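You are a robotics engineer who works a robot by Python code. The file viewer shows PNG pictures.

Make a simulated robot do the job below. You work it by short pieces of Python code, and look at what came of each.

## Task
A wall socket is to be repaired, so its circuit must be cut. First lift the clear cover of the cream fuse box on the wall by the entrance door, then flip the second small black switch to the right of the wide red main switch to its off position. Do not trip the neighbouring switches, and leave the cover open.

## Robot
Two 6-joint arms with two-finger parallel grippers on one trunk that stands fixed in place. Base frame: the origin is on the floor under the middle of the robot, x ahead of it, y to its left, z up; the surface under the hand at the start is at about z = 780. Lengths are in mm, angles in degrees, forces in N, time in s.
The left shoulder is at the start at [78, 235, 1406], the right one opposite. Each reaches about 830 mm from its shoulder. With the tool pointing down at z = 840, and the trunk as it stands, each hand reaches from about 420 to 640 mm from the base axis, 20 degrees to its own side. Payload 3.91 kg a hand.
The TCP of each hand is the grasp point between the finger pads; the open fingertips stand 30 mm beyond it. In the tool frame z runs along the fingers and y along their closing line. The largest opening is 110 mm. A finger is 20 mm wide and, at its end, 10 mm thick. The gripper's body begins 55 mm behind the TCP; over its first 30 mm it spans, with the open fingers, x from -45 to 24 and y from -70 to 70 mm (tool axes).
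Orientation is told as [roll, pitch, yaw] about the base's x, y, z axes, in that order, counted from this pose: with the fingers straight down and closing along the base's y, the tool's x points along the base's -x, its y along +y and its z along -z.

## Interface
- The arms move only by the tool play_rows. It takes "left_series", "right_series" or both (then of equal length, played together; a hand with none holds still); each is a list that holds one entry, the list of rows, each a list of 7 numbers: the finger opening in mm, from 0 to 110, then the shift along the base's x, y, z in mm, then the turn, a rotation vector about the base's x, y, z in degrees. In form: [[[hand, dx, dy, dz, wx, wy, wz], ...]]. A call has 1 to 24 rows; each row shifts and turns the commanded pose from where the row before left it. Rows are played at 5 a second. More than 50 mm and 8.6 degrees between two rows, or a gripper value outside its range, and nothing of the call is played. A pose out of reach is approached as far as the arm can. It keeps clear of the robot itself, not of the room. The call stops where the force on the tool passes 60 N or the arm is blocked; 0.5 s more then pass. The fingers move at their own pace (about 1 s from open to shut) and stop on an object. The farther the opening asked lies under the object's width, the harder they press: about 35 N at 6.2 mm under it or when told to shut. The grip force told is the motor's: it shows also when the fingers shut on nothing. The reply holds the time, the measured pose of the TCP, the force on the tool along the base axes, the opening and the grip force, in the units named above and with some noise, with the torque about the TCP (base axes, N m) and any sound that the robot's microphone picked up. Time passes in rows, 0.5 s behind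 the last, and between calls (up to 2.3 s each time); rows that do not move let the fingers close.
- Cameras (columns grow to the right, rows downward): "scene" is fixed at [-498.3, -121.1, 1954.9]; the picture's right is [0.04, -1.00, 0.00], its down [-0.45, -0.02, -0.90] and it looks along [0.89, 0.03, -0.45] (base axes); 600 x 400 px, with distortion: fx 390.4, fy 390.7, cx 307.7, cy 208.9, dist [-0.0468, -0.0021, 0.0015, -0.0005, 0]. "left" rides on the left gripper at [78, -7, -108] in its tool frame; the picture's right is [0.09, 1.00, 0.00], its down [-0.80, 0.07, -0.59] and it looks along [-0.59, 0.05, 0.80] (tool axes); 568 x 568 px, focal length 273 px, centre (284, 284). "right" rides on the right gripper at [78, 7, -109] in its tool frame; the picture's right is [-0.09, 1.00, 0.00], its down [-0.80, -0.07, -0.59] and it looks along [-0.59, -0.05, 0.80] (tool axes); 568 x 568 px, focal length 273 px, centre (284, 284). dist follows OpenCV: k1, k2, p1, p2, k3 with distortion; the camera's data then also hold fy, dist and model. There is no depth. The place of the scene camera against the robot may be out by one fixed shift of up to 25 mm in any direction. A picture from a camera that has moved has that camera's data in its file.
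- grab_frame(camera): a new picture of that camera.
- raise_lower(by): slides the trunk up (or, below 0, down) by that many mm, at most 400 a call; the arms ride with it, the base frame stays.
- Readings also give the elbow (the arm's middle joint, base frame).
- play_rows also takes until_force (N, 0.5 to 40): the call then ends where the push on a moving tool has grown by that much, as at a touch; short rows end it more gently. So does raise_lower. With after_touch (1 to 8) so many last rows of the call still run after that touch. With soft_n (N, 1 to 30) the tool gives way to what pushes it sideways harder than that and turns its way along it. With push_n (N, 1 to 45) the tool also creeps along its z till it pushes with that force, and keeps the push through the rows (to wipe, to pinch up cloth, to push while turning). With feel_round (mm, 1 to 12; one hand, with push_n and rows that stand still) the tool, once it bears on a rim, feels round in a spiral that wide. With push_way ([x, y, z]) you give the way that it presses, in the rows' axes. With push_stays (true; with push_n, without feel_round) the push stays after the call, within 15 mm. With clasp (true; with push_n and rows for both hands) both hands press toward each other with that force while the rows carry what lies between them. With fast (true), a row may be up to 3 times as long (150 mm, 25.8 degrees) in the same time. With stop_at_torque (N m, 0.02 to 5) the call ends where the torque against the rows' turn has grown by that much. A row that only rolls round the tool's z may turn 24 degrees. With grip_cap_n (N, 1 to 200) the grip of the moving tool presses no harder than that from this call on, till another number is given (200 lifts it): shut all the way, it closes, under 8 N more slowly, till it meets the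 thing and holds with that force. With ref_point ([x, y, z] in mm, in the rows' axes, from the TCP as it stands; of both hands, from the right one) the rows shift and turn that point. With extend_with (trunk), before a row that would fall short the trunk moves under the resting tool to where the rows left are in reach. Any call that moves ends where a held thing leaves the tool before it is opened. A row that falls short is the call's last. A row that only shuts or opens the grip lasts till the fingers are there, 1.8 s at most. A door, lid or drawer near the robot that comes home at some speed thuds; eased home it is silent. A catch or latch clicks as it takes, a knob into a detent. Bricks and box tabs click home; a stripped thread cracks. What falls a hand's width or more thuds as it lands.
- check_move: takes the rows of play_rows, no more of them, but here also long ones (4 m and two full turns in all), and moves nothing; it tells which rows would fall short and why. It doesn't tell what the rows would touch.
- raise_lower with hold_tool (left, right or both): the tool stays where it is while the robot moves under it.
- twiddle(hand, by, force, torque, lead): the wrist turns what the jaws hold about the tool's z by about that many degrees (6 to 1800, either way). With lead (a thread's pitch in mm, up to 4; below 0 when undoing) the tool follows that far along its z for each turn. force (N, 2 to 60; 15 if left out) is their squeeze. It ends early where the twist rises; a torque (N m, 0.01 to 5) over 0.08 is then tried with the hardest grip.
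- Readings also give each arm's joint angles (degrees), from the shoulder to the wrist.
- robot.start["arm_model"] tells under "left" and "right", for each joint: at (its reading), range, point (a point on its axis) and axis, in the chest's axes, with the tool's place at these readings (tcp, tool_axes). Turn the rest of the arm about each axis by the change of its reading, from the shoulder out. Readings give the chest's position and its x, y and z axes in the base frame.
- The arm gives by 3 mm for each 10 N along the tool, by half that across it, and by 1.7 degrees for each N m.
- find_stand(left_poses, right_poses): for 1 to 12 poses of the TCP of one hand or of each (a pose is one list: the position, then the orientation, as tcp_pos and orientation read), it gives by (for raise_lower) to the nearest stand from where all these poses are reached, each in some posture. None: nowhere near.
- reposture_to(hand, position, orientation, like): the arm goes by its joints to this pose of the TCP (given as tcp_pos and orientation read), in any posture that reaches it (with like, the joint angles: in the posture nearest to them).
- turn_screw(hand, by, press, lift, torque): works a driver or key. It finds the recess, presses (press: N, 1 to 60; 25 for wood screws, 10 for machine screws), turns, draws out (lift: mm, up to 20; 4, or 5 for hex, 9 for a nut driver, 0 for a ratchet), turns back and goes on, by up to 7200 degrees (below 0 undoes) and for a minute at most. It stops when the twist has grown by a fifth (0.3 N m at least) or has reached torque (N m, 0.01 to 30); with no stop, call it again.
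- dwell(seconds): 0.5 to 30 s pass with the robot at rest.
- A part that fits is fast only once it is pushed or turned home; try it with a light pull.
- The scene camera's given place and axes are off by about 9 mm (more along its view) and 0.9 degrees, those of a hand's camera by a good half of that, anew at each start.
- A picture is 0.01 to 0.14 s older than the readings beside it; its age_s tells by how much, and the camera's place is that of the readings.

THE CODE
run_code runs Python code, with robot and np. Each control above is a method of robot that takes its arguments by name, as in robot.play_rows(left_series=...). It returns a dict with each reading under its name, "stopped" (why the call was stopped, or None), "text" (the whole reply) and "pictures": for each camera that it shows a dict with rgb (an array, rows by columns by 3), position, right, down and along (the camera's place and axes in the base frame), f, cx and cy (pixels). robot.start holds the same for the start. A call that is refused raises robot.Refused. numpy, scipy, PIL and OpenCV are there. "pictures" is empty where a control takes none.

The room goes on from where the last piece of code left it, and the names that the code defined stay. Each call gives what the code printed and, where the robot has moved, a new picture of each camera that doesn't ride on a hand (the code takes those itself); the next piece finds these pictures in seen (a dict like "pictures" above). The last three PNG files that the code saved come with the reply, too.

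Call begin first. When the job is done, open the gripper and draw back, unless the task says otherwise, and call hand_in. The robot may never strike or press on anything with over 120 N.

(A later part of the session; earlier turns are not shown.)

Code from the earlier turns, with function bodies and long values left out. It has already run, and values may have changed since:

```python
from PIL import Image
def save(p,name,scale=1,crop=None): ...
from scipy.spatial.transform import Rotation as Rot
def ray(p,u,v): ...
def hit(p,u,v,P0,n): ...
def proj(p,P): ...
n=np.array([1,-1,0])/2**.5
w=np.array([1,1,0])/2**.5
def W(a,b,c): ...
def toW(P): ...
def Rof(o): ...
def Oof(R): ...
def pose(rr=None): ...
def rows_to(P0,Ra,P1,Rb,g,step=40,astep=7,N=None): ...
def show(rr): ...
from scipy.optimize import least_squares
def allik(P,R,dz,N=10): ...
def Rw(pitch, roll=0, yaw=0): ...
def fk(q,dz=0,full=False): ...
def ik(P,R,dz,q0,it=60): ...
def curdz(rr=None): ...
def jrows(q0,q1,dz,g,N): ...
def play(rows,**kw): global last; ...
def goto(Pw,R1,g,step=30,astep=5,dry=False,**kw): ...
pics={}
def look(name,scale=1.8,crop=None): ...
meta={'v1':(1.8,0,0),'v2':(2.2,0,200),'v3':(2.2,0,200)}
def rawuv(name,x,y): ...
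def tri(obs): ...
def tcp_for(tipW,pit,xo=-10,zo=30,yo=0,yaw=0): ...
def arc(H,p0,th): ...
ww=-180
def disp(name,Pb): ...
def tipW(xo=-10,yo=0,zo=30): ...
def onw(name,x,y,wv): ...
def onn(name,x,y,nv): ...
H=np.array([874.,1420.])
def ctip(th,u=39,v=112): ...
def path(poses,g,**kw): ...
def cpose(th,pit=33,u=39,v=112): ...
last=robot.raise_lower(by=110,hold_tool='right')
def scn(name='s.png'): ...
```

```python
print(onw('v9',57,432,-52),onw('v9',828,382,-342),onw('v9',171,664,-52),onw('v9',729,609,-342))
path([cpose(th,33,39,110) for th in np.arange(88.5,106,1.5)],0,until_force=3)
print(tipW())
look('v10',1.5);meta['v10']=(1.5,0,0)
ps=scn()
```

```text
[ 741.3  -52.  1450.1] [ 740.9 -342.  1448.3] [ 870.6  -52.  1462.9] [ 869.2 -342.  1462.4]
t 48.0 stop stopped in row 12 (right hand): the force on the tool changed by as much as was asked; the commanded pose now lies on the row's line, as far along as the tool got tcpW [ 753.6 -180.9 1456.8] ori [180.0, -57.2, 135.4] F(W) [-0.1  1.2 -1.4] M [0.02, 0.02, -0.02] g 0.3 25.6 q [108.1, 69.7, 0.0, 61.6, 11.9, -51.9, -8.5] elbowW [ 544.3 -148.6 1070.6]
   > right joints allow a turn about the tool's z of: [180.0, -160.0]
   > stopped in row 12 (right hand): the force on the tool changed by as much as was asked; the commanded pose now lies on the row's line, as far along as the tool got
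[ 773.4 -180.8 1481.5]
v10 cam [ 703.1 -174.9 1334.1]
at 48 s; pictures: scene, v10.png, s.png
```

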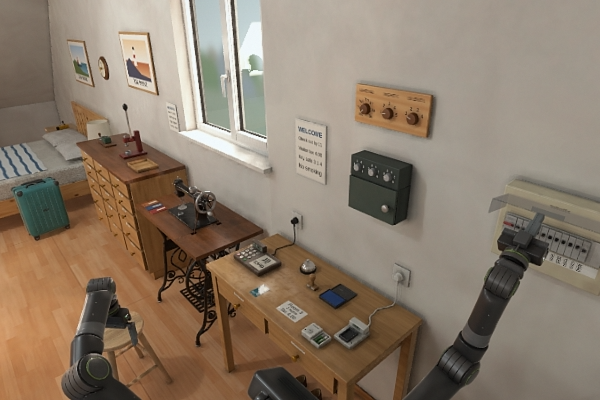

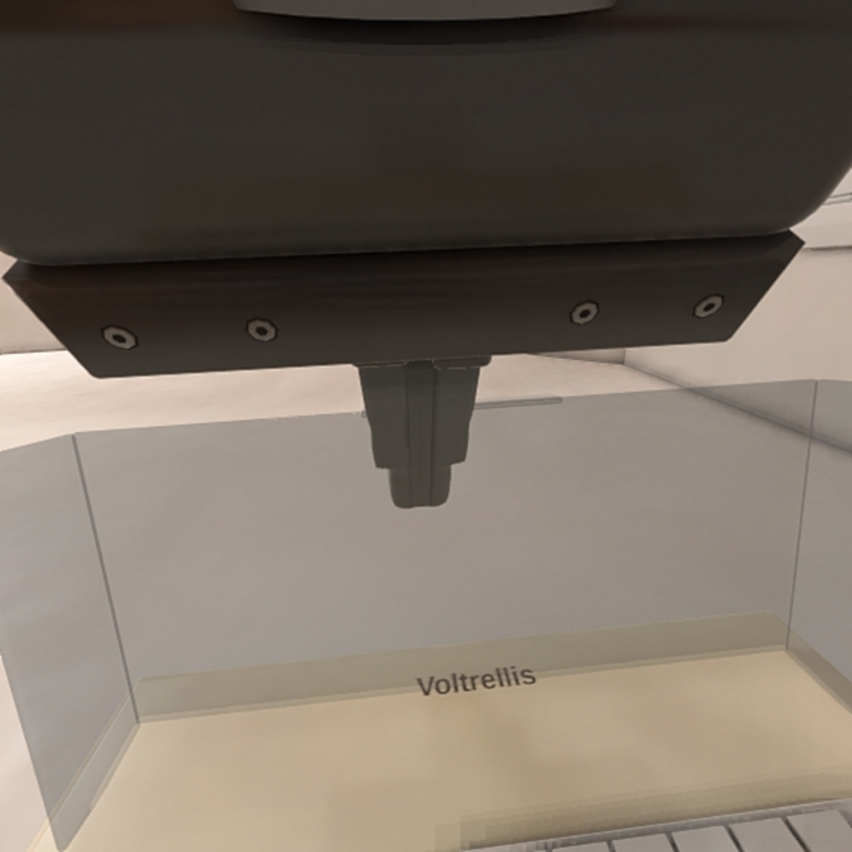

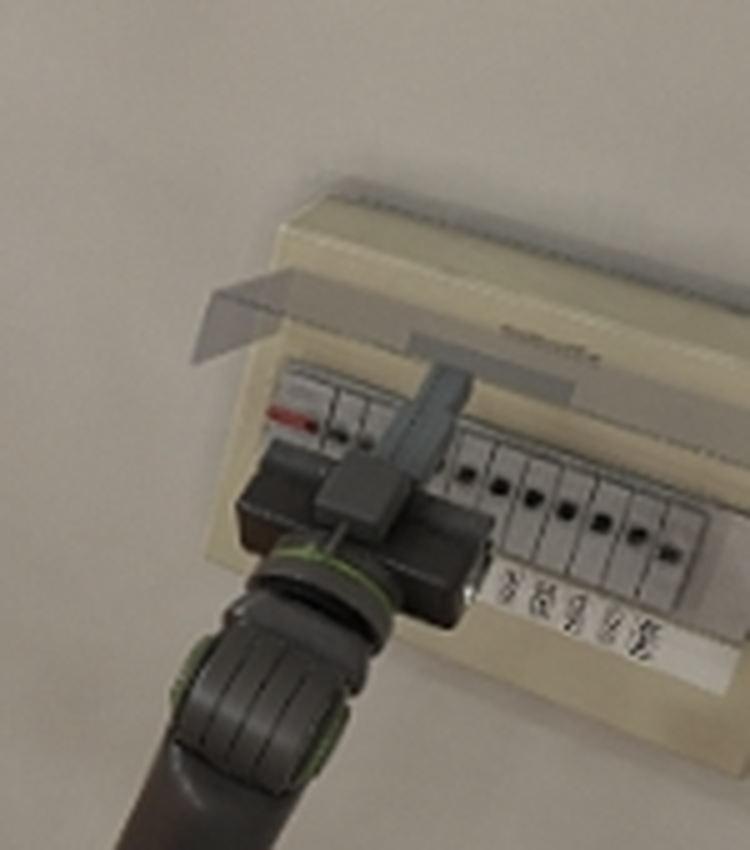

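```python
def ang(P3):
    d=np.array([P3[0],P3[2]])-H
    return np.degrees(np.arctan2(-d[0],-d[1])-np.arctan2(43,130))
a1,a2=onw('v10',74,434,-52),onw('v10',816,379,-342);print(a1,a2,ang(a1),ang(a2))
last=robot.dwell(seconds=1);show(last)
path([cpose(th,33,39,110) for th in (100,98,96)],0)
last=robot.dwell(seconds=2);show(last)
print(tipW())
look('v11',1.5);meta['v11']=(1.5,0,0)
ps=scn()
```

```text
[ 753.1  -52.  1485.1] [ 752.5 -342.  1483.4] 100.00959652480351 99.23566914273495
t 49.0 stop None tcpW [ 753.5 -181.  1456.8] ori [-180.0, -57.2, 135.5] F(W) [ 0.6  1.8 -1.3] M [-0.02, 0.01, 0.05] g 0.3 26.1 q [108.1, 69.7, 0.0, 61.6, 12.0, -51.9, -8.6] elbowW [ 543.2 -146.2 1072.3]
t 49.9 stop None tcpW [ 748.7 -178.8 1447.2] ori [-180.0, -56.4, 135.0] F(W) [ 0.1 -0.4 -0.2] M [0.0, 0.01, -0.02] g 0.3 25.7 q [104.0, 71.4, 0.0, 66.0, 12.5, -52.7, -5.2] elbowW [ 548.4 -157.9 1055.9]
   > right joints allow a turn about the tool's z of: [170.0, -160.0]
t 51.9 stop None tcpW [ 748.7 -178.6 1447.4] ori [-180.0, -56.4, 135.0] F(W) [-0.1  0.2  0.7] M [0.03, 0.0, 0.01] g 0.3 25.4 q [104.0, 71.4, 0.0, 65.9, 12.5, -52.7, -5.3] elbowW [ 548.3 -156.1 1054.6]
[ 768.1 -178.6 1472.3]
v11 cam [ 702.2 -173.3 1323.2]
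at 52 s; pictures: scene, v11.png, s.png
```

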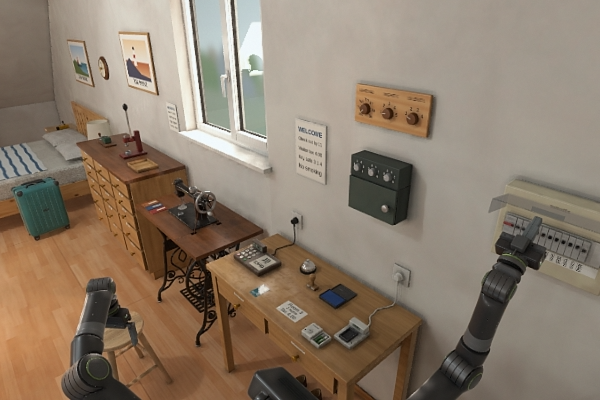

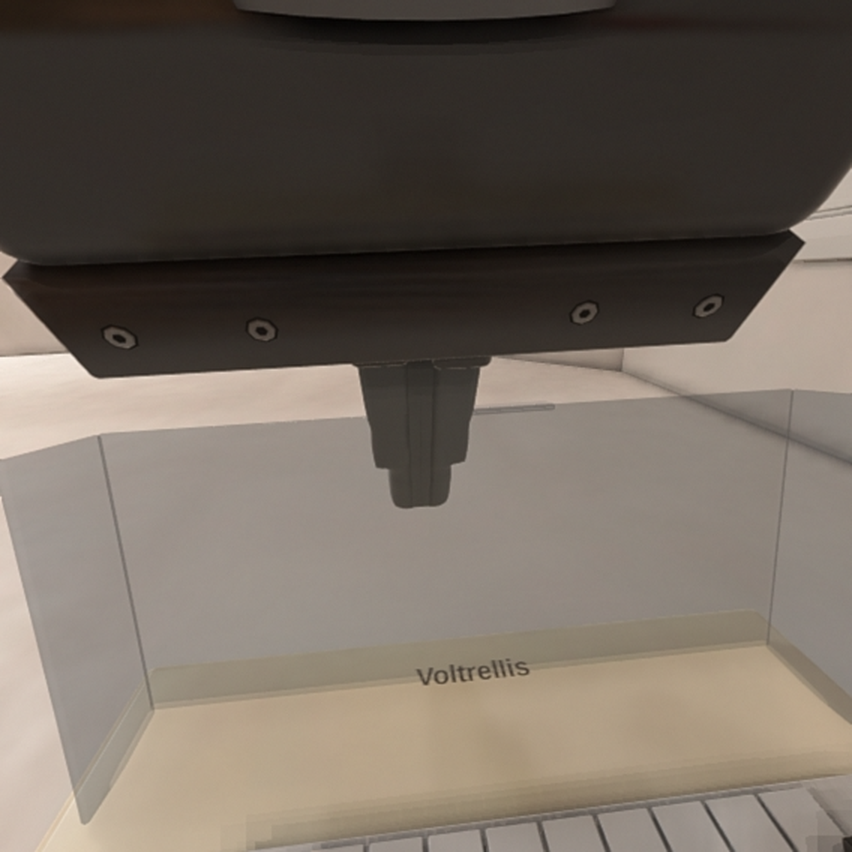

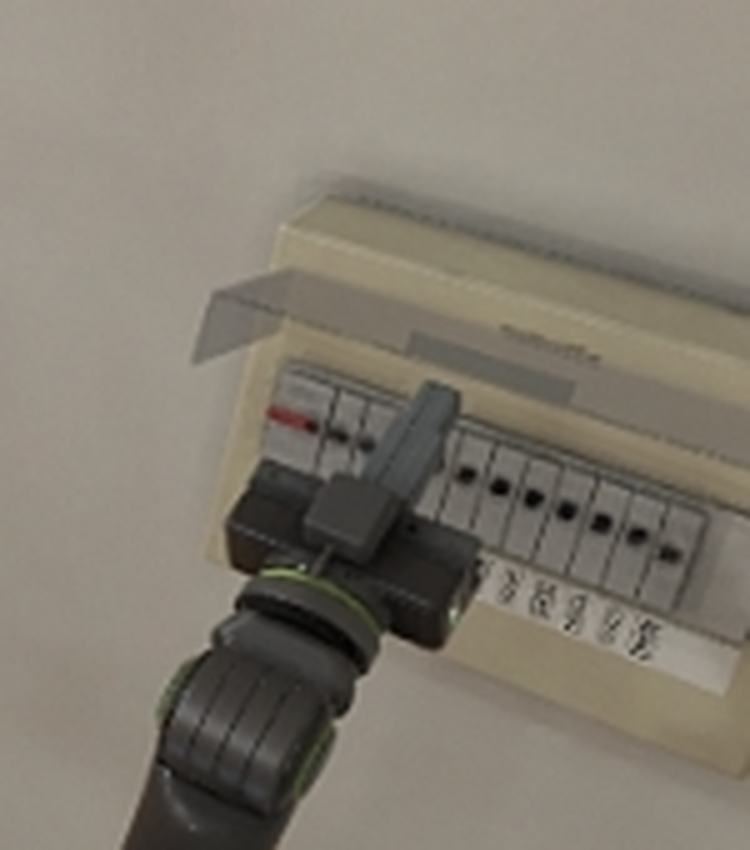

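```python
goto((745,-180,1385),Rw(22),0)
goto((770,-180,1385),Rw(3),0)
P,R=pose();play([[110,0,0,0,0,0,0]]*2)
look('v12',3,(84,240,484,568));meta['v12']=(3,84,240)
goto((790,-150,1385),Rw(3),110)
look('v13',3,(84,240,484,568));meta['v13']=(3,84,240)
goto((790,-190,1345),Rw(8),110)
look('v14',3,(84,240,484,568));meta['v14']=(3,84,240)
```

```text
t 53.0 stop None tcpW [ 746.5 -181.1 1384.6] ori [-179.8, -67.9, 134.4] F(W) [-0.6 -0.1  1.5] M [0.02, 0.02, 0.01] g 0.3 25.7 q [93.6, 77.8, 0.0, 77.2, 16.7, -68.4, 3.8] elbowW [ 551.8 -192.8 1023.1]
   > right joints allow a turn about the tool's z of: [160.0, -170.0]
t 54.3 stop None tcpW [ 767.8 -179.5 1385.2] ori [179.9, -87.3, 135.4] F(W) [-0.5 -1.5 -0.4] M [0.02, 0.01, 0.0] g 0.3 26.0 q [113.8, 66.9, 0.0, 59.2, 3.1, -82.9, -9.4] elbowW [ 535.5 -134.7 1094.5]
   > right joints allow a turn about the tool's z of: [180.0, -160.0]
t 55.9 stop None tcpW [ 767.5 -179.6 1385.5] ori [-176.3, -87.3, 131.6] F(W) [-1.  -0.1  0.4] M [-0.02, 0.0, -0.03] g 110.1 0.2 q [114.0, 66.9, 0.0, 59.1, 3.0, -83.0, -9.6] elbowW [ 535.6 -134.4 1095.5]
   > right joints allow a turn about the tool's z of: [180.0, -160.0]
v12 cam [ 662.8 -173.9 1302.1]
t 56.8 stop None tcpW [ 790.9 -149.7 1382.4] ori [176.6, -87.1, 138.6] F(W) [0.6 0.3 0.3] M [-0.02, -0.03, 0.02] g 110.1 0.1 q [113.0, 64.0, 0.0, 55.6, 0.7, -78.5, -7.2] elbowW [ 539.  -115.6 1094.8]
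   > right joints allow a turn about the tool's z of: [170.0, -160.0]
v13 cam [ 687.  -143.8 1299.7]
t 57.7 stop None tcpW [ 790.3 -189.  1346.2] ori [178.2, -81.9, 136.5] F(W) [-0.1  0.3 -0.2] M [0.02, 0.0, 0.0] g 110.1 0.0 q [97.3, 75.5, 0.0, 68.0, 15.3, -75.8, -0.6] elbowW [ 551.2 -178.8 1033.1]
   > right joints allow a turn about the tool's z of: [170.0, -170.0]
v14 cam [ 695.4 -182.1 1254.7]
at 58 s; pictures: scene, v12.png, v13.png, v14.png
```

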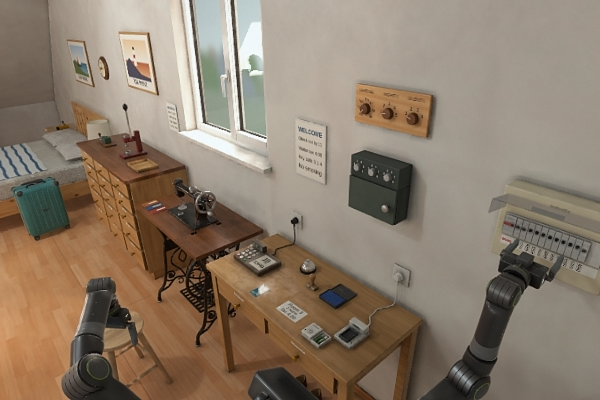

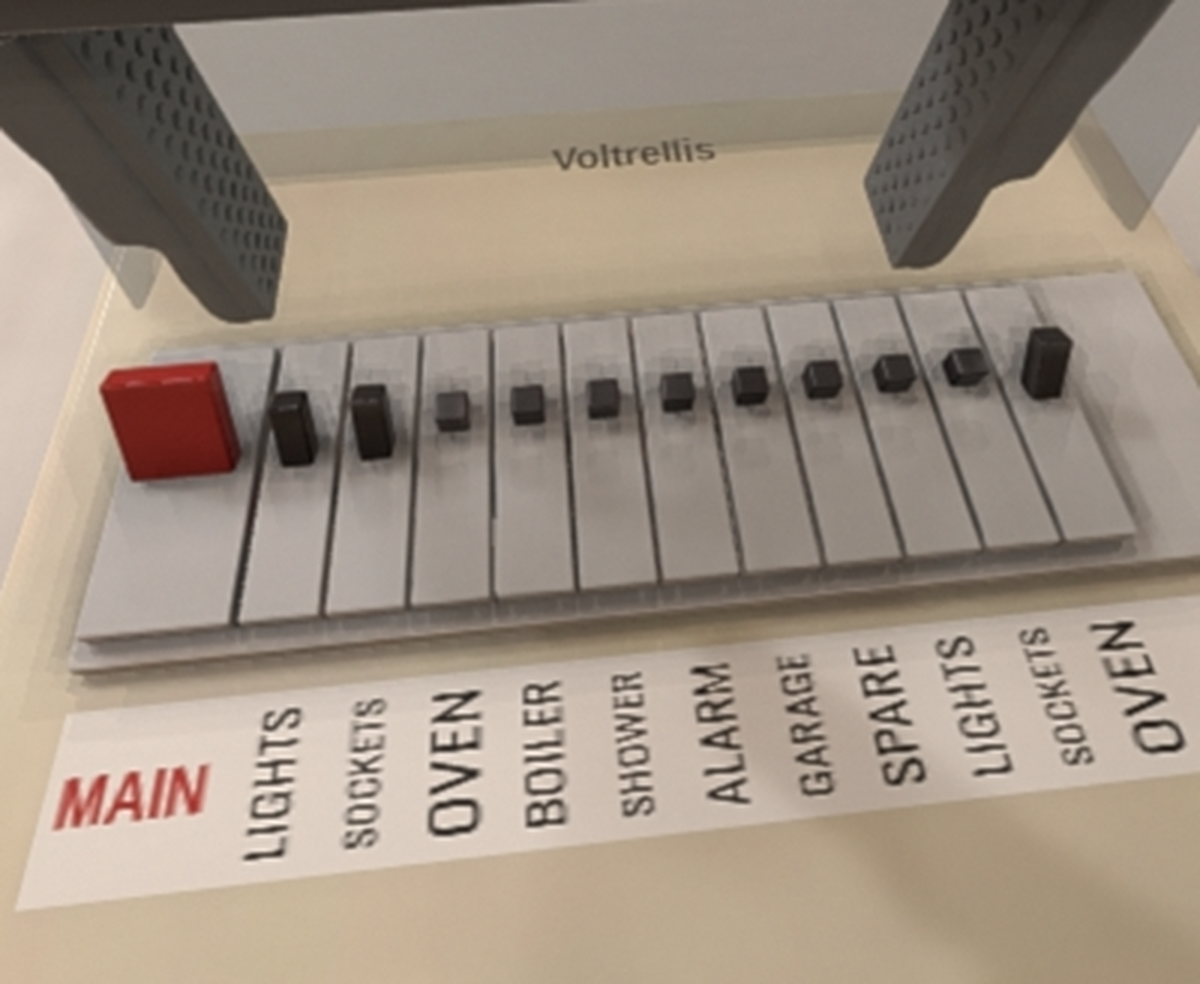

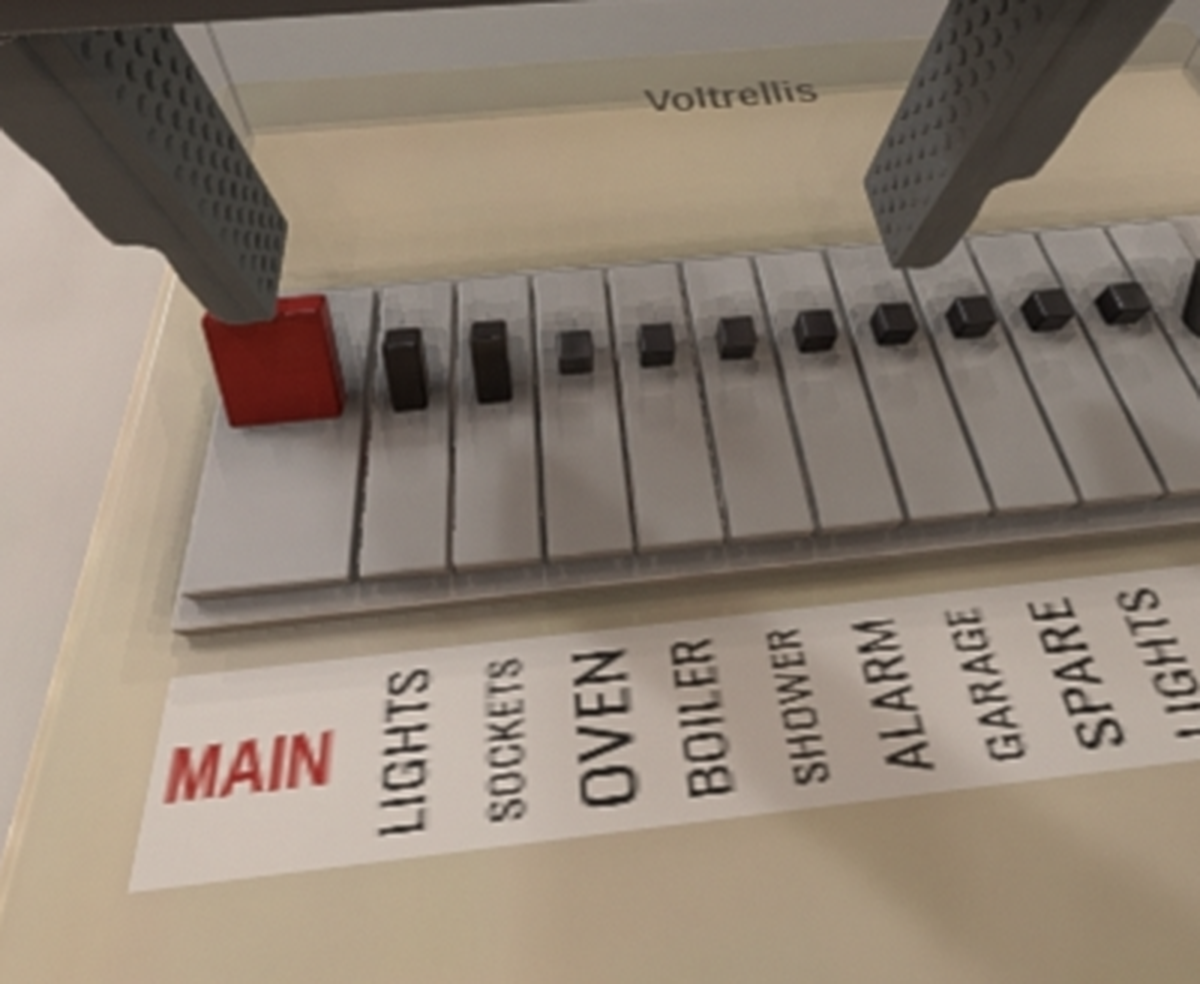

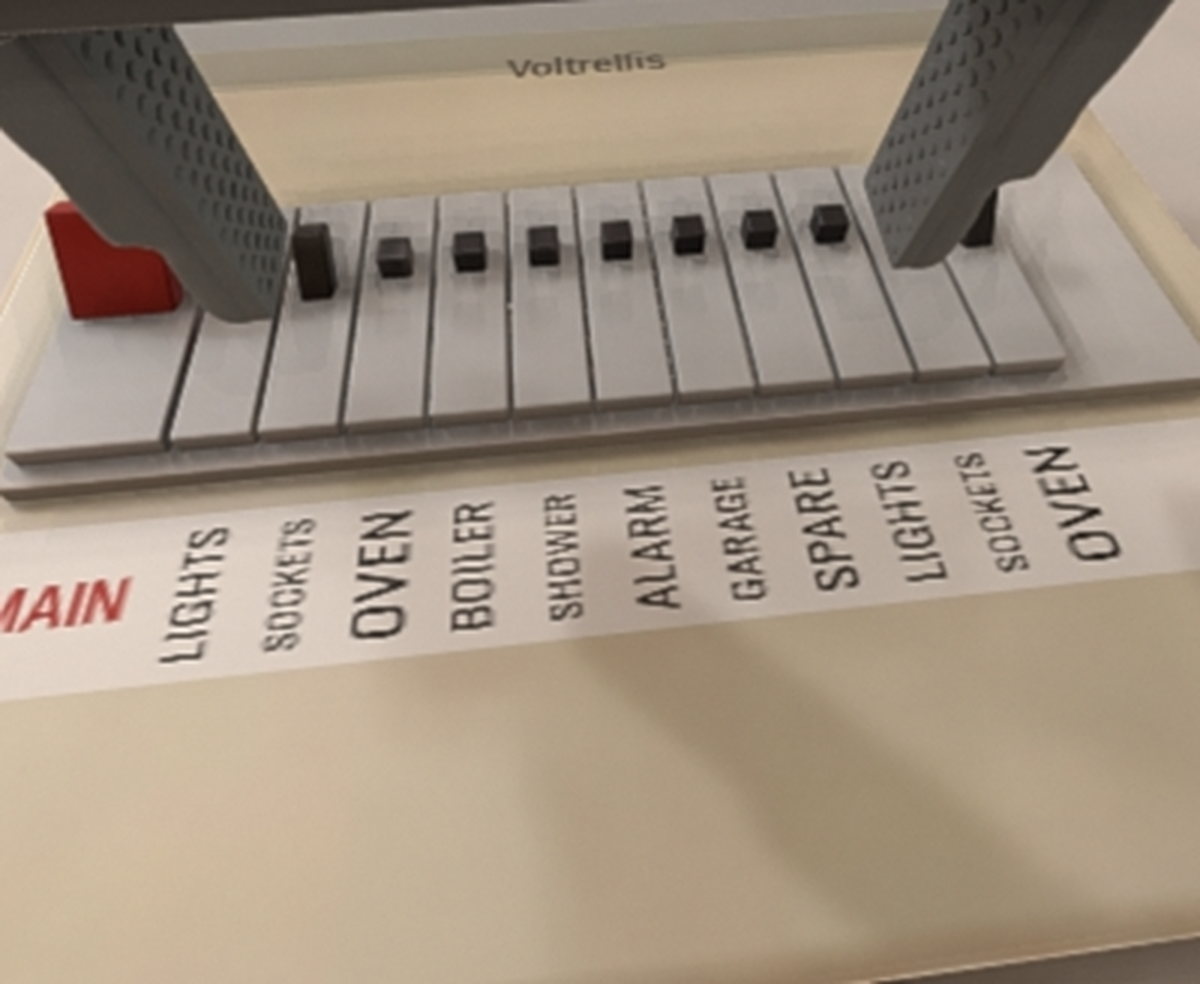

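```python
B=dict(
gap12bot={'v1':(349,787),'v2':(577,390),'v3':(121,431),'v5':(378,622),'v12':(323,616),'v13':(451,570),'v14':(257,432)},
gap23bot={'v1':(387,784),'v2':(628,386),'v3':(176,427),'v5':(415,619),'v12':(409,607),'v13':(545,560),'v14':(342,424)},
gap12top={'v1':(354,659),'v2':(570,226),'v3':(160,259),'v12':(350,342),'v13':(454,282),'v14':(296,208)},
gap23top={'v12':(421,336),'v13':(531,276),'v14':(368,202),'v8':(334,663)},
brBR={'v12':(1135,533),'v14':(1065,358),'v8':(758,767),'v7':(783,631)},
brBL={'v12':(78,638),'v13':(183,595),'v14':(7,454),'v7':(229,682),'v8':(108,848)},
labBL={'v12':(16,911),'v13':(128,893),'v7':(166,796),'v5':(237,706),'v6':(157,652),'v2':(424,538),'v1':(235,898)},
labTL={'v12':(66,715),'v13':(171,678)},
labTR={'v1':(766,768),'v2':(1149,376),'v3':(747,417),'v7':(883,663),'v5':(795,619)},
labBR={'v1':(785,834),'v2':(1185,461),'v3':(761,508),'v5':(838,654),'v7':(950,717),'v6':(937,587)},
s2base={'v12':(376,459),'v13':(495,402),'v14':(318,299),'v8':(305,729),'v7':(389,621)},
s2tipTop={'v12':(369,386),'v13':(489,322),'v14':(310,225),'v8':(307,678)},
s2tipBot={'v12':(367,402),'v13':(488,338),'v14':(310,236)},
s1tipTop={'v12':(291,393),'v13':(403,329),'v8':(263,682)},
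s3top={'v12':(452,393),'v13':(576,331),'v14':(395,238),'v8':(351,687)},
s3bot={'v12':(453,421),'v13':(577,360),'v14':(395,260)},
)
P,R=pose();pc=pics['v14']
Rc0=R.T@np.c_[pc['right'],pc['down'],pc['along']];tc0=R.T@(pc['position']-P);print(tc0,Rc0*100)
G=[((10,55,30),('v12',275,319)),((-10,55,30),('v12',288,222)),((10,-55,30),('v12',893,265)),((-10,-55,30),('v12',864,184)),((10,0,30),('v5',505,607))]
keys=list(B);X0=np.array([W(*tri(B[k])[0]) for k in keys])
views=sorted({v for k in keys for v in B[k]})
def camproj(Xc,d):
    y=Rot.from_rotvec(np.radians(d[3:6])).as_matrix().T@(Xc-d[:3]);return 284+272.7*y[:2]/y[2]
def res(x):
    d=x[:6];X=x[6:6+3*len(keys)].reshape(-1,3);E=x[6+3*len(keys):].reshape(-1,6);o=[d[:3]/3,d[3:]/.4,(E/[.4,.4,.4,.12,.12,.12]).ravel()]
    for k,Xk in zip(keys,X):
        for v,xy in B[k].items():
            p=pics[v];Xc=np.c_[p['right'],p['down'],p['along']].T@(Xk-p['position'])
            o.append((camproj(Xc,d+E[views.index(v)])-rawuv(v,*xy))/.5)
    for g,(v,x_,y_) in G:
        o.append((camproj(Rc0.T@(np.array(g)-tc0),d)-rawuv(v,x_,y_))/1.5)
    return np.concatenate(o)
o=least_squares(res,np.r_[np.zeros(6),X0.ravel(),np.zeros(6*len(views))])
dcal=o.x[:6];print(dcal.round(2).tolist(),np.sqrt(np.mean(o.fun**2)),o.fun[-10:]*1.5)
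XB={k:toW(x) for k,x in zip(keys,o.x[6:6+3*len(keys)].reshape(-1,3))}
for k,x0 in zip(keys,X0):print(k,XB[k],toW(x0))
```

```text
[  77.2    6.1 -106.9] [[ -8.8 -80.1 -59.2]
 [ 99.6  -7.1  -5.3]
 [  0.  -59.4  80.4]]
[-0.74, 0.3, 4.24, -0.65, -0.35, -0.31] 0.6061245367730488 [-0.1 -0.  -1.1  0.5  0.4 -2.3  1.   1.1 -0.3 -1.1]
gap12bot [ 863.6 -119.3 1341.9] [ 862.8 -115.6 1337.5]
gap23bot [ 863.3 -137.3 1341.8] [ 862.5 -133.9 1337.4]
gap12top [ 861.7 -118.6 1402.8] [ 860.7 -115.  1398.9]
gap23top [ 862.1 -136.5 1403.1] [ 861.6 -133.4 1398.2]
brBR [ 861.7 -296.4 1342.1] [ 863.1 -294.6 1337.4]
brBL [ 863.2  -69.5 1342. ] [ 863.2  -65.6 1337.2]
labBL [ 874.3  -65.9 1300.5] [ 874.3  -61.8 1295.6]
labTL [ 869.6  -67.7 1329.6] [ 852.4  -71.8 1322.6]
labTR [ 873.  -333.8 1331.1] [ 874.3 -331.9 1326.3]
labBR [ 873.6 -334.5 1301.6] [ 874.6 -332.2 1296.5]
s2base [ 860.6 -128.3 1372.4] [ 861.2 -125.1 1368.1]
s2tipTop [ 847.6 -128.3 1384.5] [ 847.2 -125.2 1379.9]
s2tipBot [ 847.9 -128.2 1381.1] [ 845.1 -125.7 1375.5]
s1tipTop [ 847.2 -110.6 1384.3] [ 848.5 -107.  1380.8]
s3top [ 854.9 -146.3 1384.3] [ 854.1 -143.5 1379.4]
s3bot [ 855.6 -146.5 1378. ] [ 852.5 -143.9 1372.3]
at 58 s; pictures: none, as the robot has not moved
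```

```python
PIT,YAW=5,-8
Rs=Rw(PIT,0,YAW)
def fpose(nn,wv,zz): return toW(W(nn,wv,zz)-Rs@np.array([10,60,30.]))
def ftip(): return tipW(10,60,30)
T=fpose(856,-128.3,1392)
for c in ([10,60,30],[10,-55,30],[-45,70,-55],[-45,-70,-55],[10,70,17]): print(c,toW(W(*T)+Rs@np.array(c)))
goto(fpose(815,-128.3,1392),Rs,110,step=15)
goto(fpose(838,-128.3,1392),Rs,110,step=5,until_force=4)
print(ftip())
def cdisp(name,Pw):
    p=pics[name];Xc=np.c_[p['right'],p['down'],p['along']].T@(W(*Pw)-p['position']);u,v=camproj(Xc,dcal)
    sc,x0,y0=meta[name];return np.array([(568-u-x0)*sc,(568-v-y0)*sc])
from PIL import ImageDraw
def lookz(name,marks=()):
    look(name,6,(90,270,270,430));meta[name]=(6,90,270)
    im=Image.open(name+'.png');dr=ImageDraw.Draw(im)
    for m in marks:
        x,y=cdisp(name,m);dr.ellipse((x-3,y-3,x+3,y+3),fill=(0,255,0))
    im.save(name+'.png')
lookz('v15',[XB['s2tipTop'],XB['s2base'],XB['s1tipTop'],XB['gap12bot'],XB['gap23bot'],ftip(),tipW(10,55,30),tipW(10,65,30)])
ps=scn()
```

```text
[10, 60, 30] [ 856.  -128.3 1392. ]
[10, -55, 30] [ 840.  -242.2 1392. ]
[-45, 70, -55] [ 768.8 -105.9 1439.4]
[-45, -70, -55] [ 749.3 -244.6 1439.4]
[10, 70, 17] [ 844.6 -116.6 1390.9]
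t 59.1 stop None tcpW [ 775.3 -182.9 1400.7] ori [-179.3, -85.2, 126.5] F(W) [-0.5  0.1  0.8] M [0.02, 0.0, 0.03] g 110.1 0.2 q [115.8, 63.6, 0.0, 55.2, -8.6, -76.8, -7.9] elbowW [ 529.1 -119.  1103.2]
   > right joints allow a turn about the tool's z of: [180.0, -160.0]
t 60.5 stop None tcpW [ 799.6 -185.5 1398.7] ori [-180.1, -85.1, 127.0] F(W) [ 0.1 -0.2  0.1] M [-0.03, -0.01, -0.01] g 110.1 0.1 q [117.3, 63.4, 0.0, 48.8, -9.4, -71.3, -7.8] elbowW [ 523.  -112.9 1108.5]
   > right joints allow a turn about the tool's z of: [180.0, -160.0]
[ 838.5 -130.5 1391.3]
v15 cam [ 700.  -164.1 1313.7]
at 61 s; pictures: scene, v15.png, s.png
```

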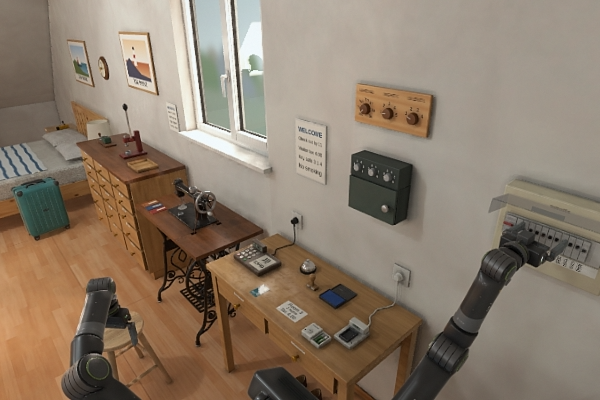

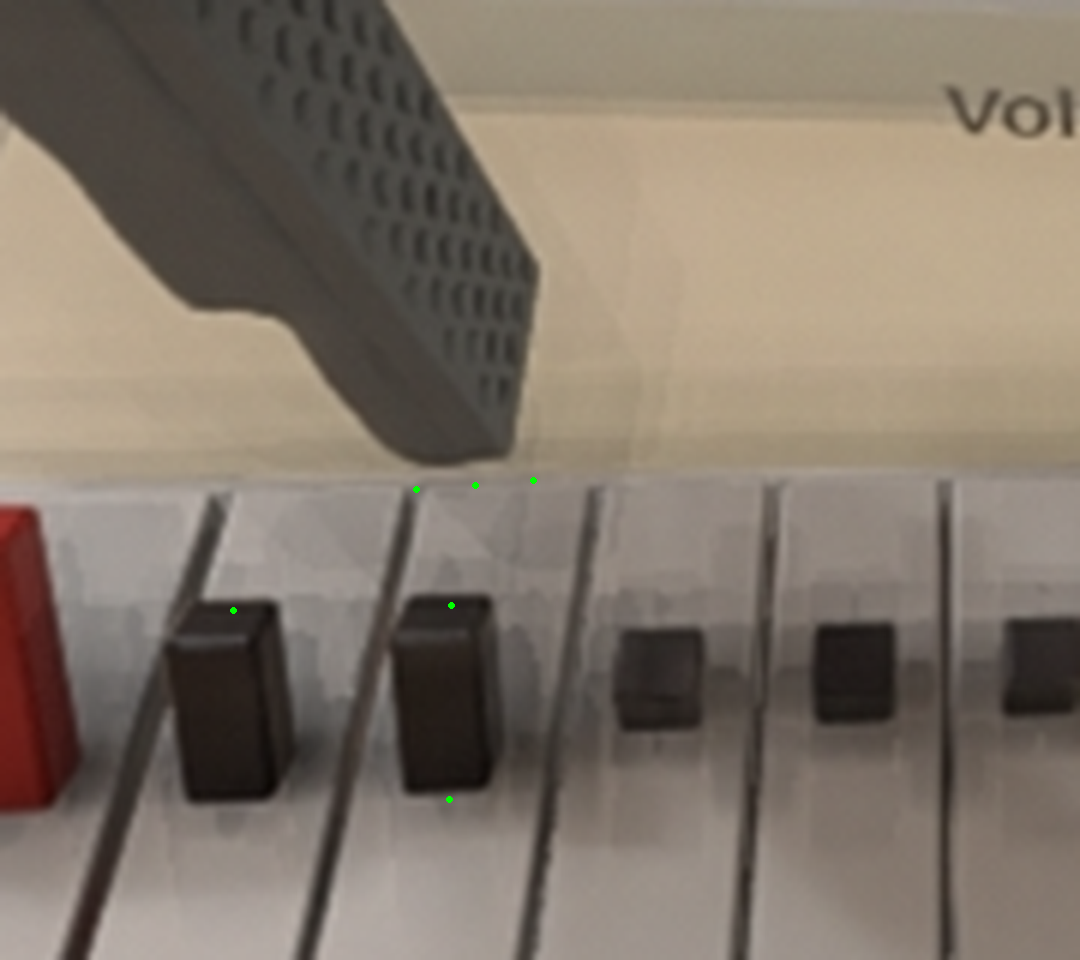

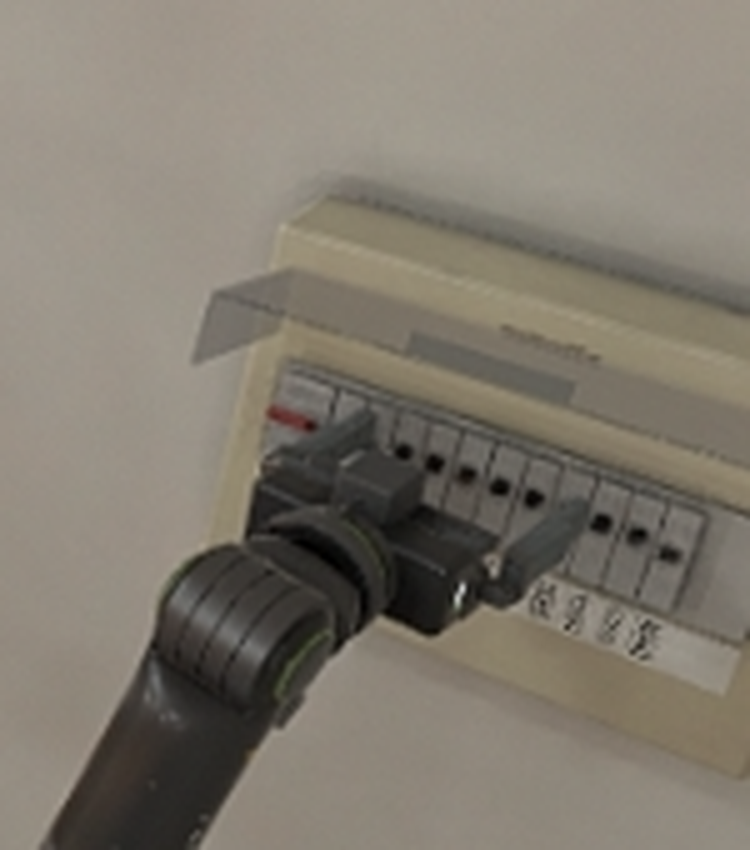

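```python
ts=[];
for i in range(4):
    last=robot.dwell(seconds=0.5);P,R=pose();pc=robot.grab_frame(camera='right')['pictures']['right']
    ts.append(R.T@(pc['position']-P));print(ts[-1],ftip(),toW(pc['position']))
tc0=np.array([78,7,-109.]) if np.abs(np.mean(ts,0)-[78,7,-109]).max()<0.8 else np.mean(ts,0)
Rc0=R.T@np.c_[pc['right'],pc['down'],pc['along']];print(tc0,Rc0*100)
B['s2base']['v15']=(447,792);B['s2tipTop']['v15']=(448,596);B['s2tipBot']['v15']=(430,640);B['s1tipTop']['v15']=(235,602);B['s3top']['v15']=(663,630);B['gap12top']['v15']=(411,490);B['gap23top']['v15']=(596,487)
views=sorted({v for k in keys for v in B[k]})
o=least_squares(res,np.r_[np.zeros(6),X0.ravel(),np.zeros(6*len(views))])
dcal=o.x[:6];print(dcal.round(2).tolist(),np.sqrt(np.mean(o.fun**2)),o.fun[-10:]*1.5)
XB={k:toW(x) for k,x in zip(keys,o.x[6:6+3*len(keys)].reshape(-1,3))}
for k in keys:print(k,XB[k])
```

```text
[  76.1    7.2 -108.6] [ 838.8 -130.4 1391.8] [ 700.3 -164.  1314.1]
[  76.     7.3 -108.6] [ 838.7 -130.2 1391.8] [ 700.2 -164.  1314.2]
[  76.     7.1 -108.6] [ 838.8 -130.2 1391.8] [ 700.2 -163.9 1314.2]
[  76.     7.  -108.5] [ 838.8 -130.2 1391.8] [ 700.2 -164.  1314.2]
[  76.     7.1 -108.6] [[ -8.9 -80.1 -59.3]
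 [ 99.6  -7.2  -5.2]
 [ -0.1 -59.5  80.4]]
[-2.02, -1.8, 4.47, -0.89, -0.34, -0.37] 0.6611927539607776 [-0.5 -0.9 -1.5 -0.4  0.6 -3.1  1.1  0.3 -0.4 -1.9]
gap12bot [ 864.6 -120.6 1341.2]
gap23bot [ 864.3 -138.6 1341.1]
gap12top [ 862.5 -119.9 1402. ]
gap23top [ 863.2 -137.7 1402.5]
brBR [ 862.6 -297.4 1341.6]
brBL [ 864.3  -71.  1341.2]
labBL [ 875.5  -67.4 1299.8]
labTL [ 870.8  -69.1 1328.9]
labTR [ 873.9 -335.  1330.7]
labBR [ 874.6 -335.6 1301.2]
s2base [ 861.5 -129.6 1371.6]
s2tipTop [ 848.8 -129.5 1383.9]
s2tipBot [ 848.2 -129.3 1379.8]
s1tipTop [ 848.7 -111.8 1383.8]
s3top [ 855.9 -147.5 1383.6]
s3bot [ 856.4 -147.7 1377.3]
at 63 s; pictures: scene
```

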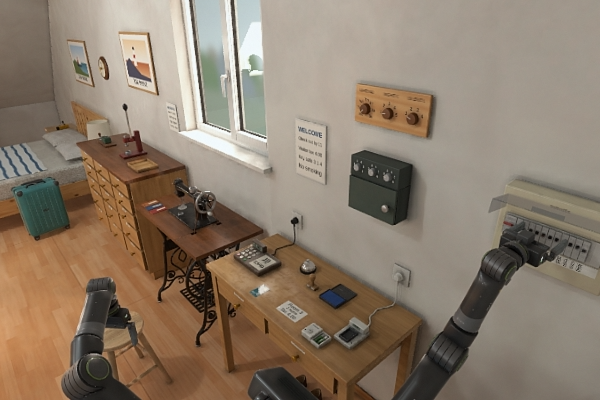

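```python
def rel(dn,dw,dz_,N,g=110,**kw):
    d=W(dn,dw,dz_)/N
    return play([[g]+list(map(float,d))+[0,0,0] for _ in range(N)],**kw)
rel(17.5,0.7,0,7,until_force=3)
print(ftip())
lookz('v16',[XB['s2tipTop'],XB['s2base'],XB['s1tipTop'],ftip(),tipW(10,55,30),tipW(10,65,30)])
```

```text
t 64.3 stop None tcpW [ 816.1 -184.3 1399.5] ori [-180.1, -85.1, 127.0] F(W) [ 0.6 -0.4 -0.2] M [-0.03, -0.01, 0.01] g 110.1 0.1 q [119.3, 62.8, 0.0, 42.9, -10.9, -66.7, -7.6] elbowW [ 522.2 -114.1 1115. ]
   > right joints allow a turn about the tool's z of: [180.0, -160.0]
[ 855.  -129.3 1392.1]
v16 cam [ 717.4 -164.  1312.3]
at 64 s; pictures: scene, v16.png
```

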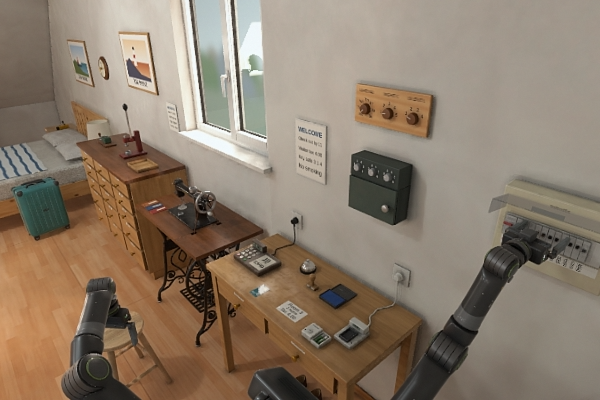

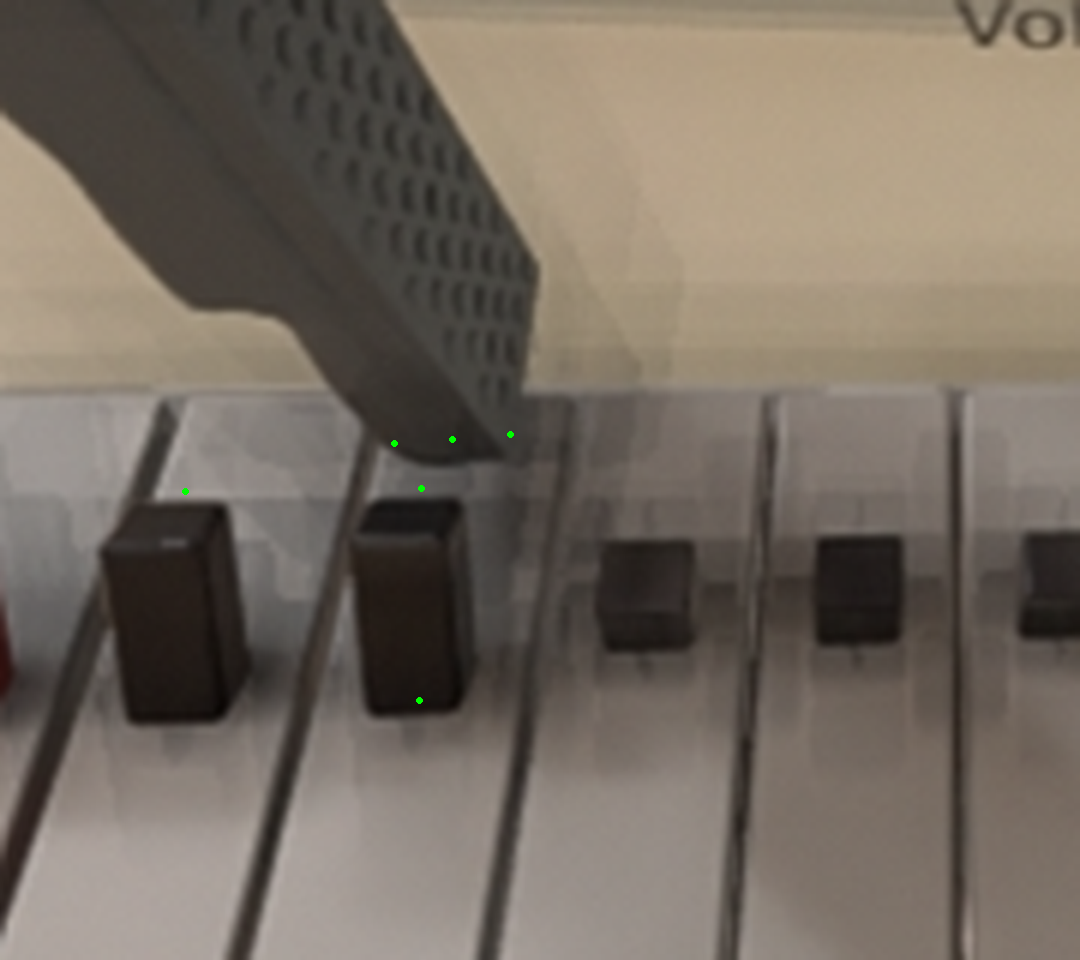

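```python
rel(0,0,-10,10,until_force=2.5)
print(ftip())
lookz('v17')
```

```text
t 67.0 stop stopped in row 10 (right hand): the force on the tool changed by as much as was asked; the commanded pose now lies on the row's line, as far along as the tool got tcpW [ 815.6 -184.5 1391.2] ori [177.5, -84.9, 129.5] F(W) [-1.2  0.6  1.9] M [0.03, -0.12, 0.03] g 110.1 0.0 q [116.3, 63.8, 0.0, 46.4, -8.9, -68.3, -6.8] elbowW [ 530.6 -115.3 1106.8]
   > right joints allow a turn about the tool's z of: [170.0, -160.0]
   > stopped in row 10 (right hand): the force on the tool changed by as much as was asked; the commanded pose now lies on the row's line, as far along as the tool got
[ 854.5 -129.3 1384.1]
v17 cam [ 716.2 -165.  1304.4]
at 67 s; pictures: scene, v17.png
```

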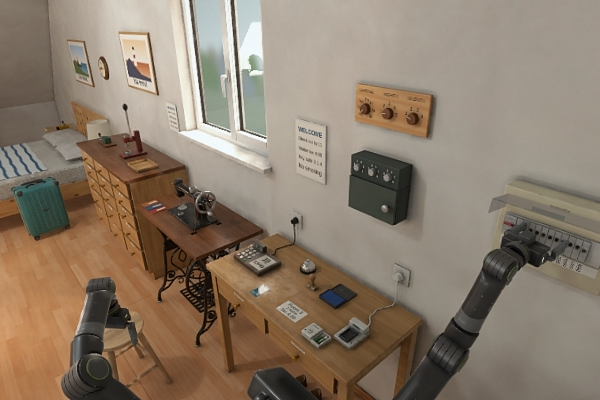

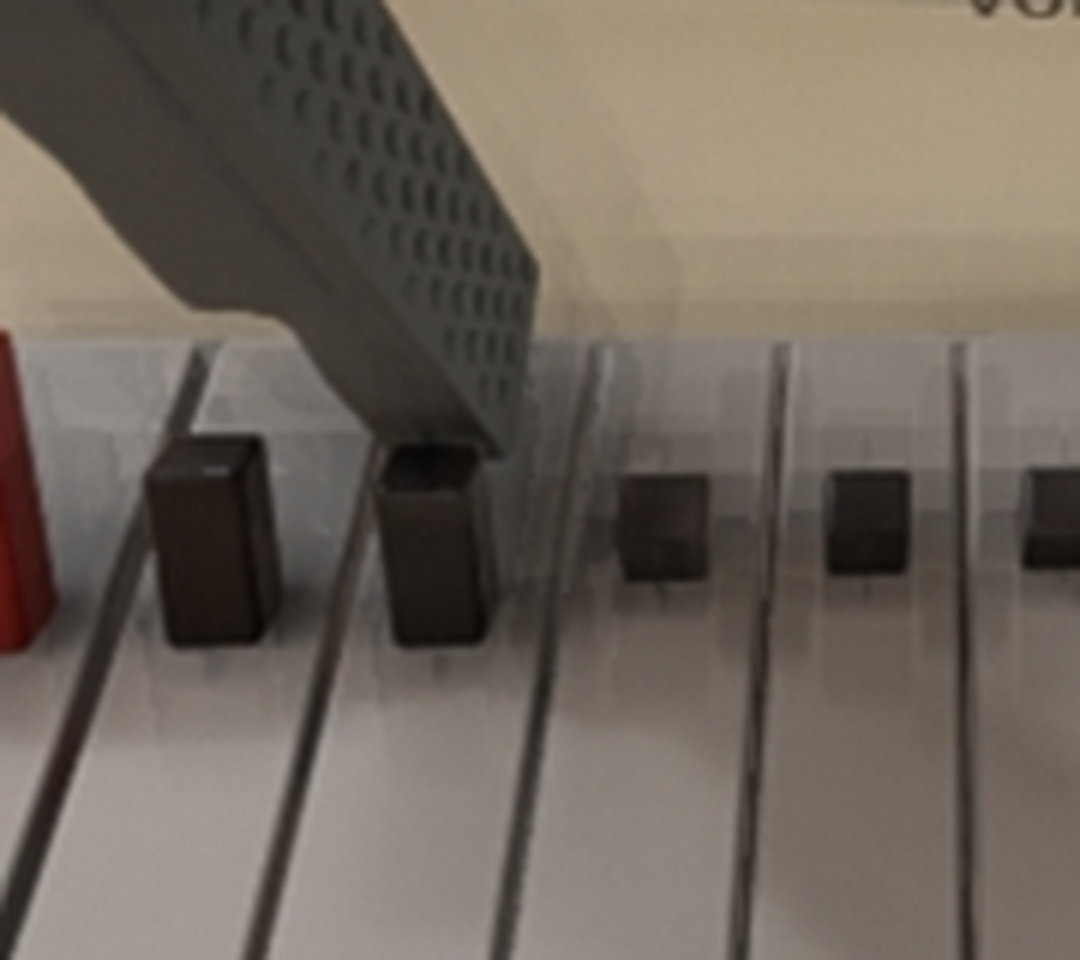

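```python
rel(-1,0,-11,11,until_force=12)
print(ftip())
lookz('v18')
```

```text
t 69.6 stop None tcpW [ 815.  -183.8 1380.4] ori [-179.9, -85.1, 127.1] F(W) [-0.1 -0.5 -0.4] M [-0.01, -0.03, -0.01] g 110.1 0.1 q [112.6, 65.1, 0.0, 50.6, -6.4, -70.4, -5.9] elbowW [ 537.1 -124.9 1092.2]
   > right joints allow a turn about the tool's z of: [170.0, -160.0]
   > heard: click
[ 853.6 -128.6 1373. ]
v18 cam [ 714.7 -165.5 1293.9]
at 70 s; pictures: scene, v18.png
```

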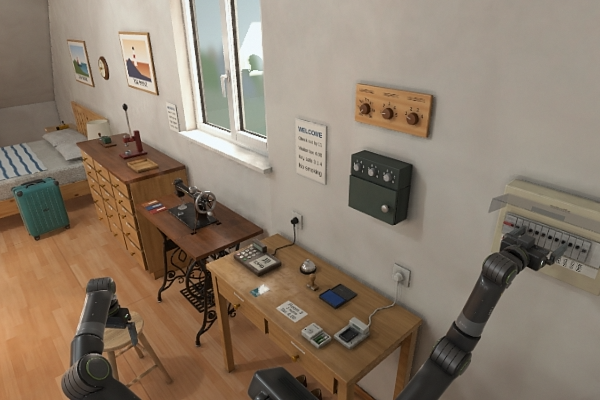

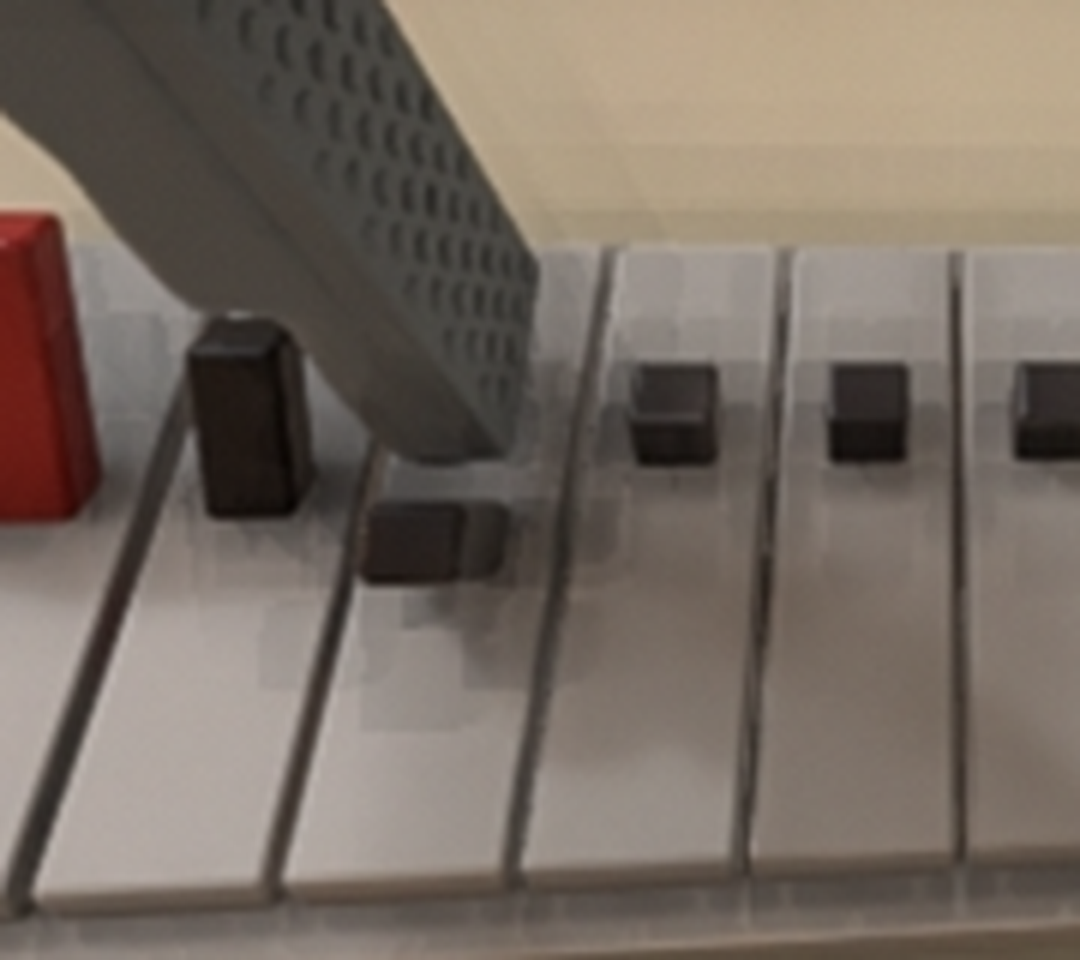

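```python
rel(-30,0,0,6,until_force=4)
goto((765,-180,1380),Rw(3),110)
look('v19',3,(84,240,484,568));meta['v19']=(3,84,240)
goto((670,-170,1390),Rw(0),110)
last=robot.dwell(seconds=5);show(last)
look('v20',1.8);meta['v20']=(1.8,0,0)
ps=scn()
```

```text
t 71.2 stop None tcpW [ 785.  -185.  1378.8] ori [179.9, -85.1, 127.2] F(W) [-0.8  0.   0.5] M [-0.03, -0.02, -0.03] g 110.1 0.0 q [109.6, 66.2, 0.0, 59.7, -4.3, -77.7, -5.3] elbowW [ 541.  -126.6 1079.3]
   > right joints allow a turn about the tool's z of: [170.0, -160.0]
t 72.7 stop None tcpW [ 767.1 -179.8 1379.5] ori [-179.5, -86.8, 134.0] F(W) [ 0.6 -0.3 -0.2] M [0.0, 0.0, -0.01] g 110.1 0.1 q [111.8, 67.6, 0.0, 61.5, 3.6, -83.4, -8.2] elbowW [ 538.3 -138.5 1082.7]
   > right joints allow a turn about the tool's z of: [180.0, -160.0]
v19 cam [ 662.3 -172.3 1296.5]
t 74.0 stop None tcpW [ 669.7 -170.9 1390.2] ori [160.0, -89.8, 155.3] F(W) [-0.3 -0.3  0.2] M [-0.03, 0.01, 0.01] g 110.1 0.1 q [117.6, 64.2, 0.0, 74.7, -1.2, -103.4, -10.7] elbowW [ 526.7 -118.4 1108.7]
   > right joints allow a turn about the tool's z of: [180.0, -160.0]
t 79.0 stop None tcpW [ 670.3 -171.8 1389.8] ori [149.1, -89.7, 166.1] F(W) [ 0.4  0.1 -0.5] M [0.0, 0.01, -0.07] g 110.1 0.1 q [117.6, 64.2, 0.0, 74.7, -1.2, -103.3, -10.7] elbowW [ 526.7 -118.4 1108.7]
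v20 cam [ 562.1 -165.4 1312.5]
at 79 s; pictures: scene, v19.png, v20.png, s.png
```

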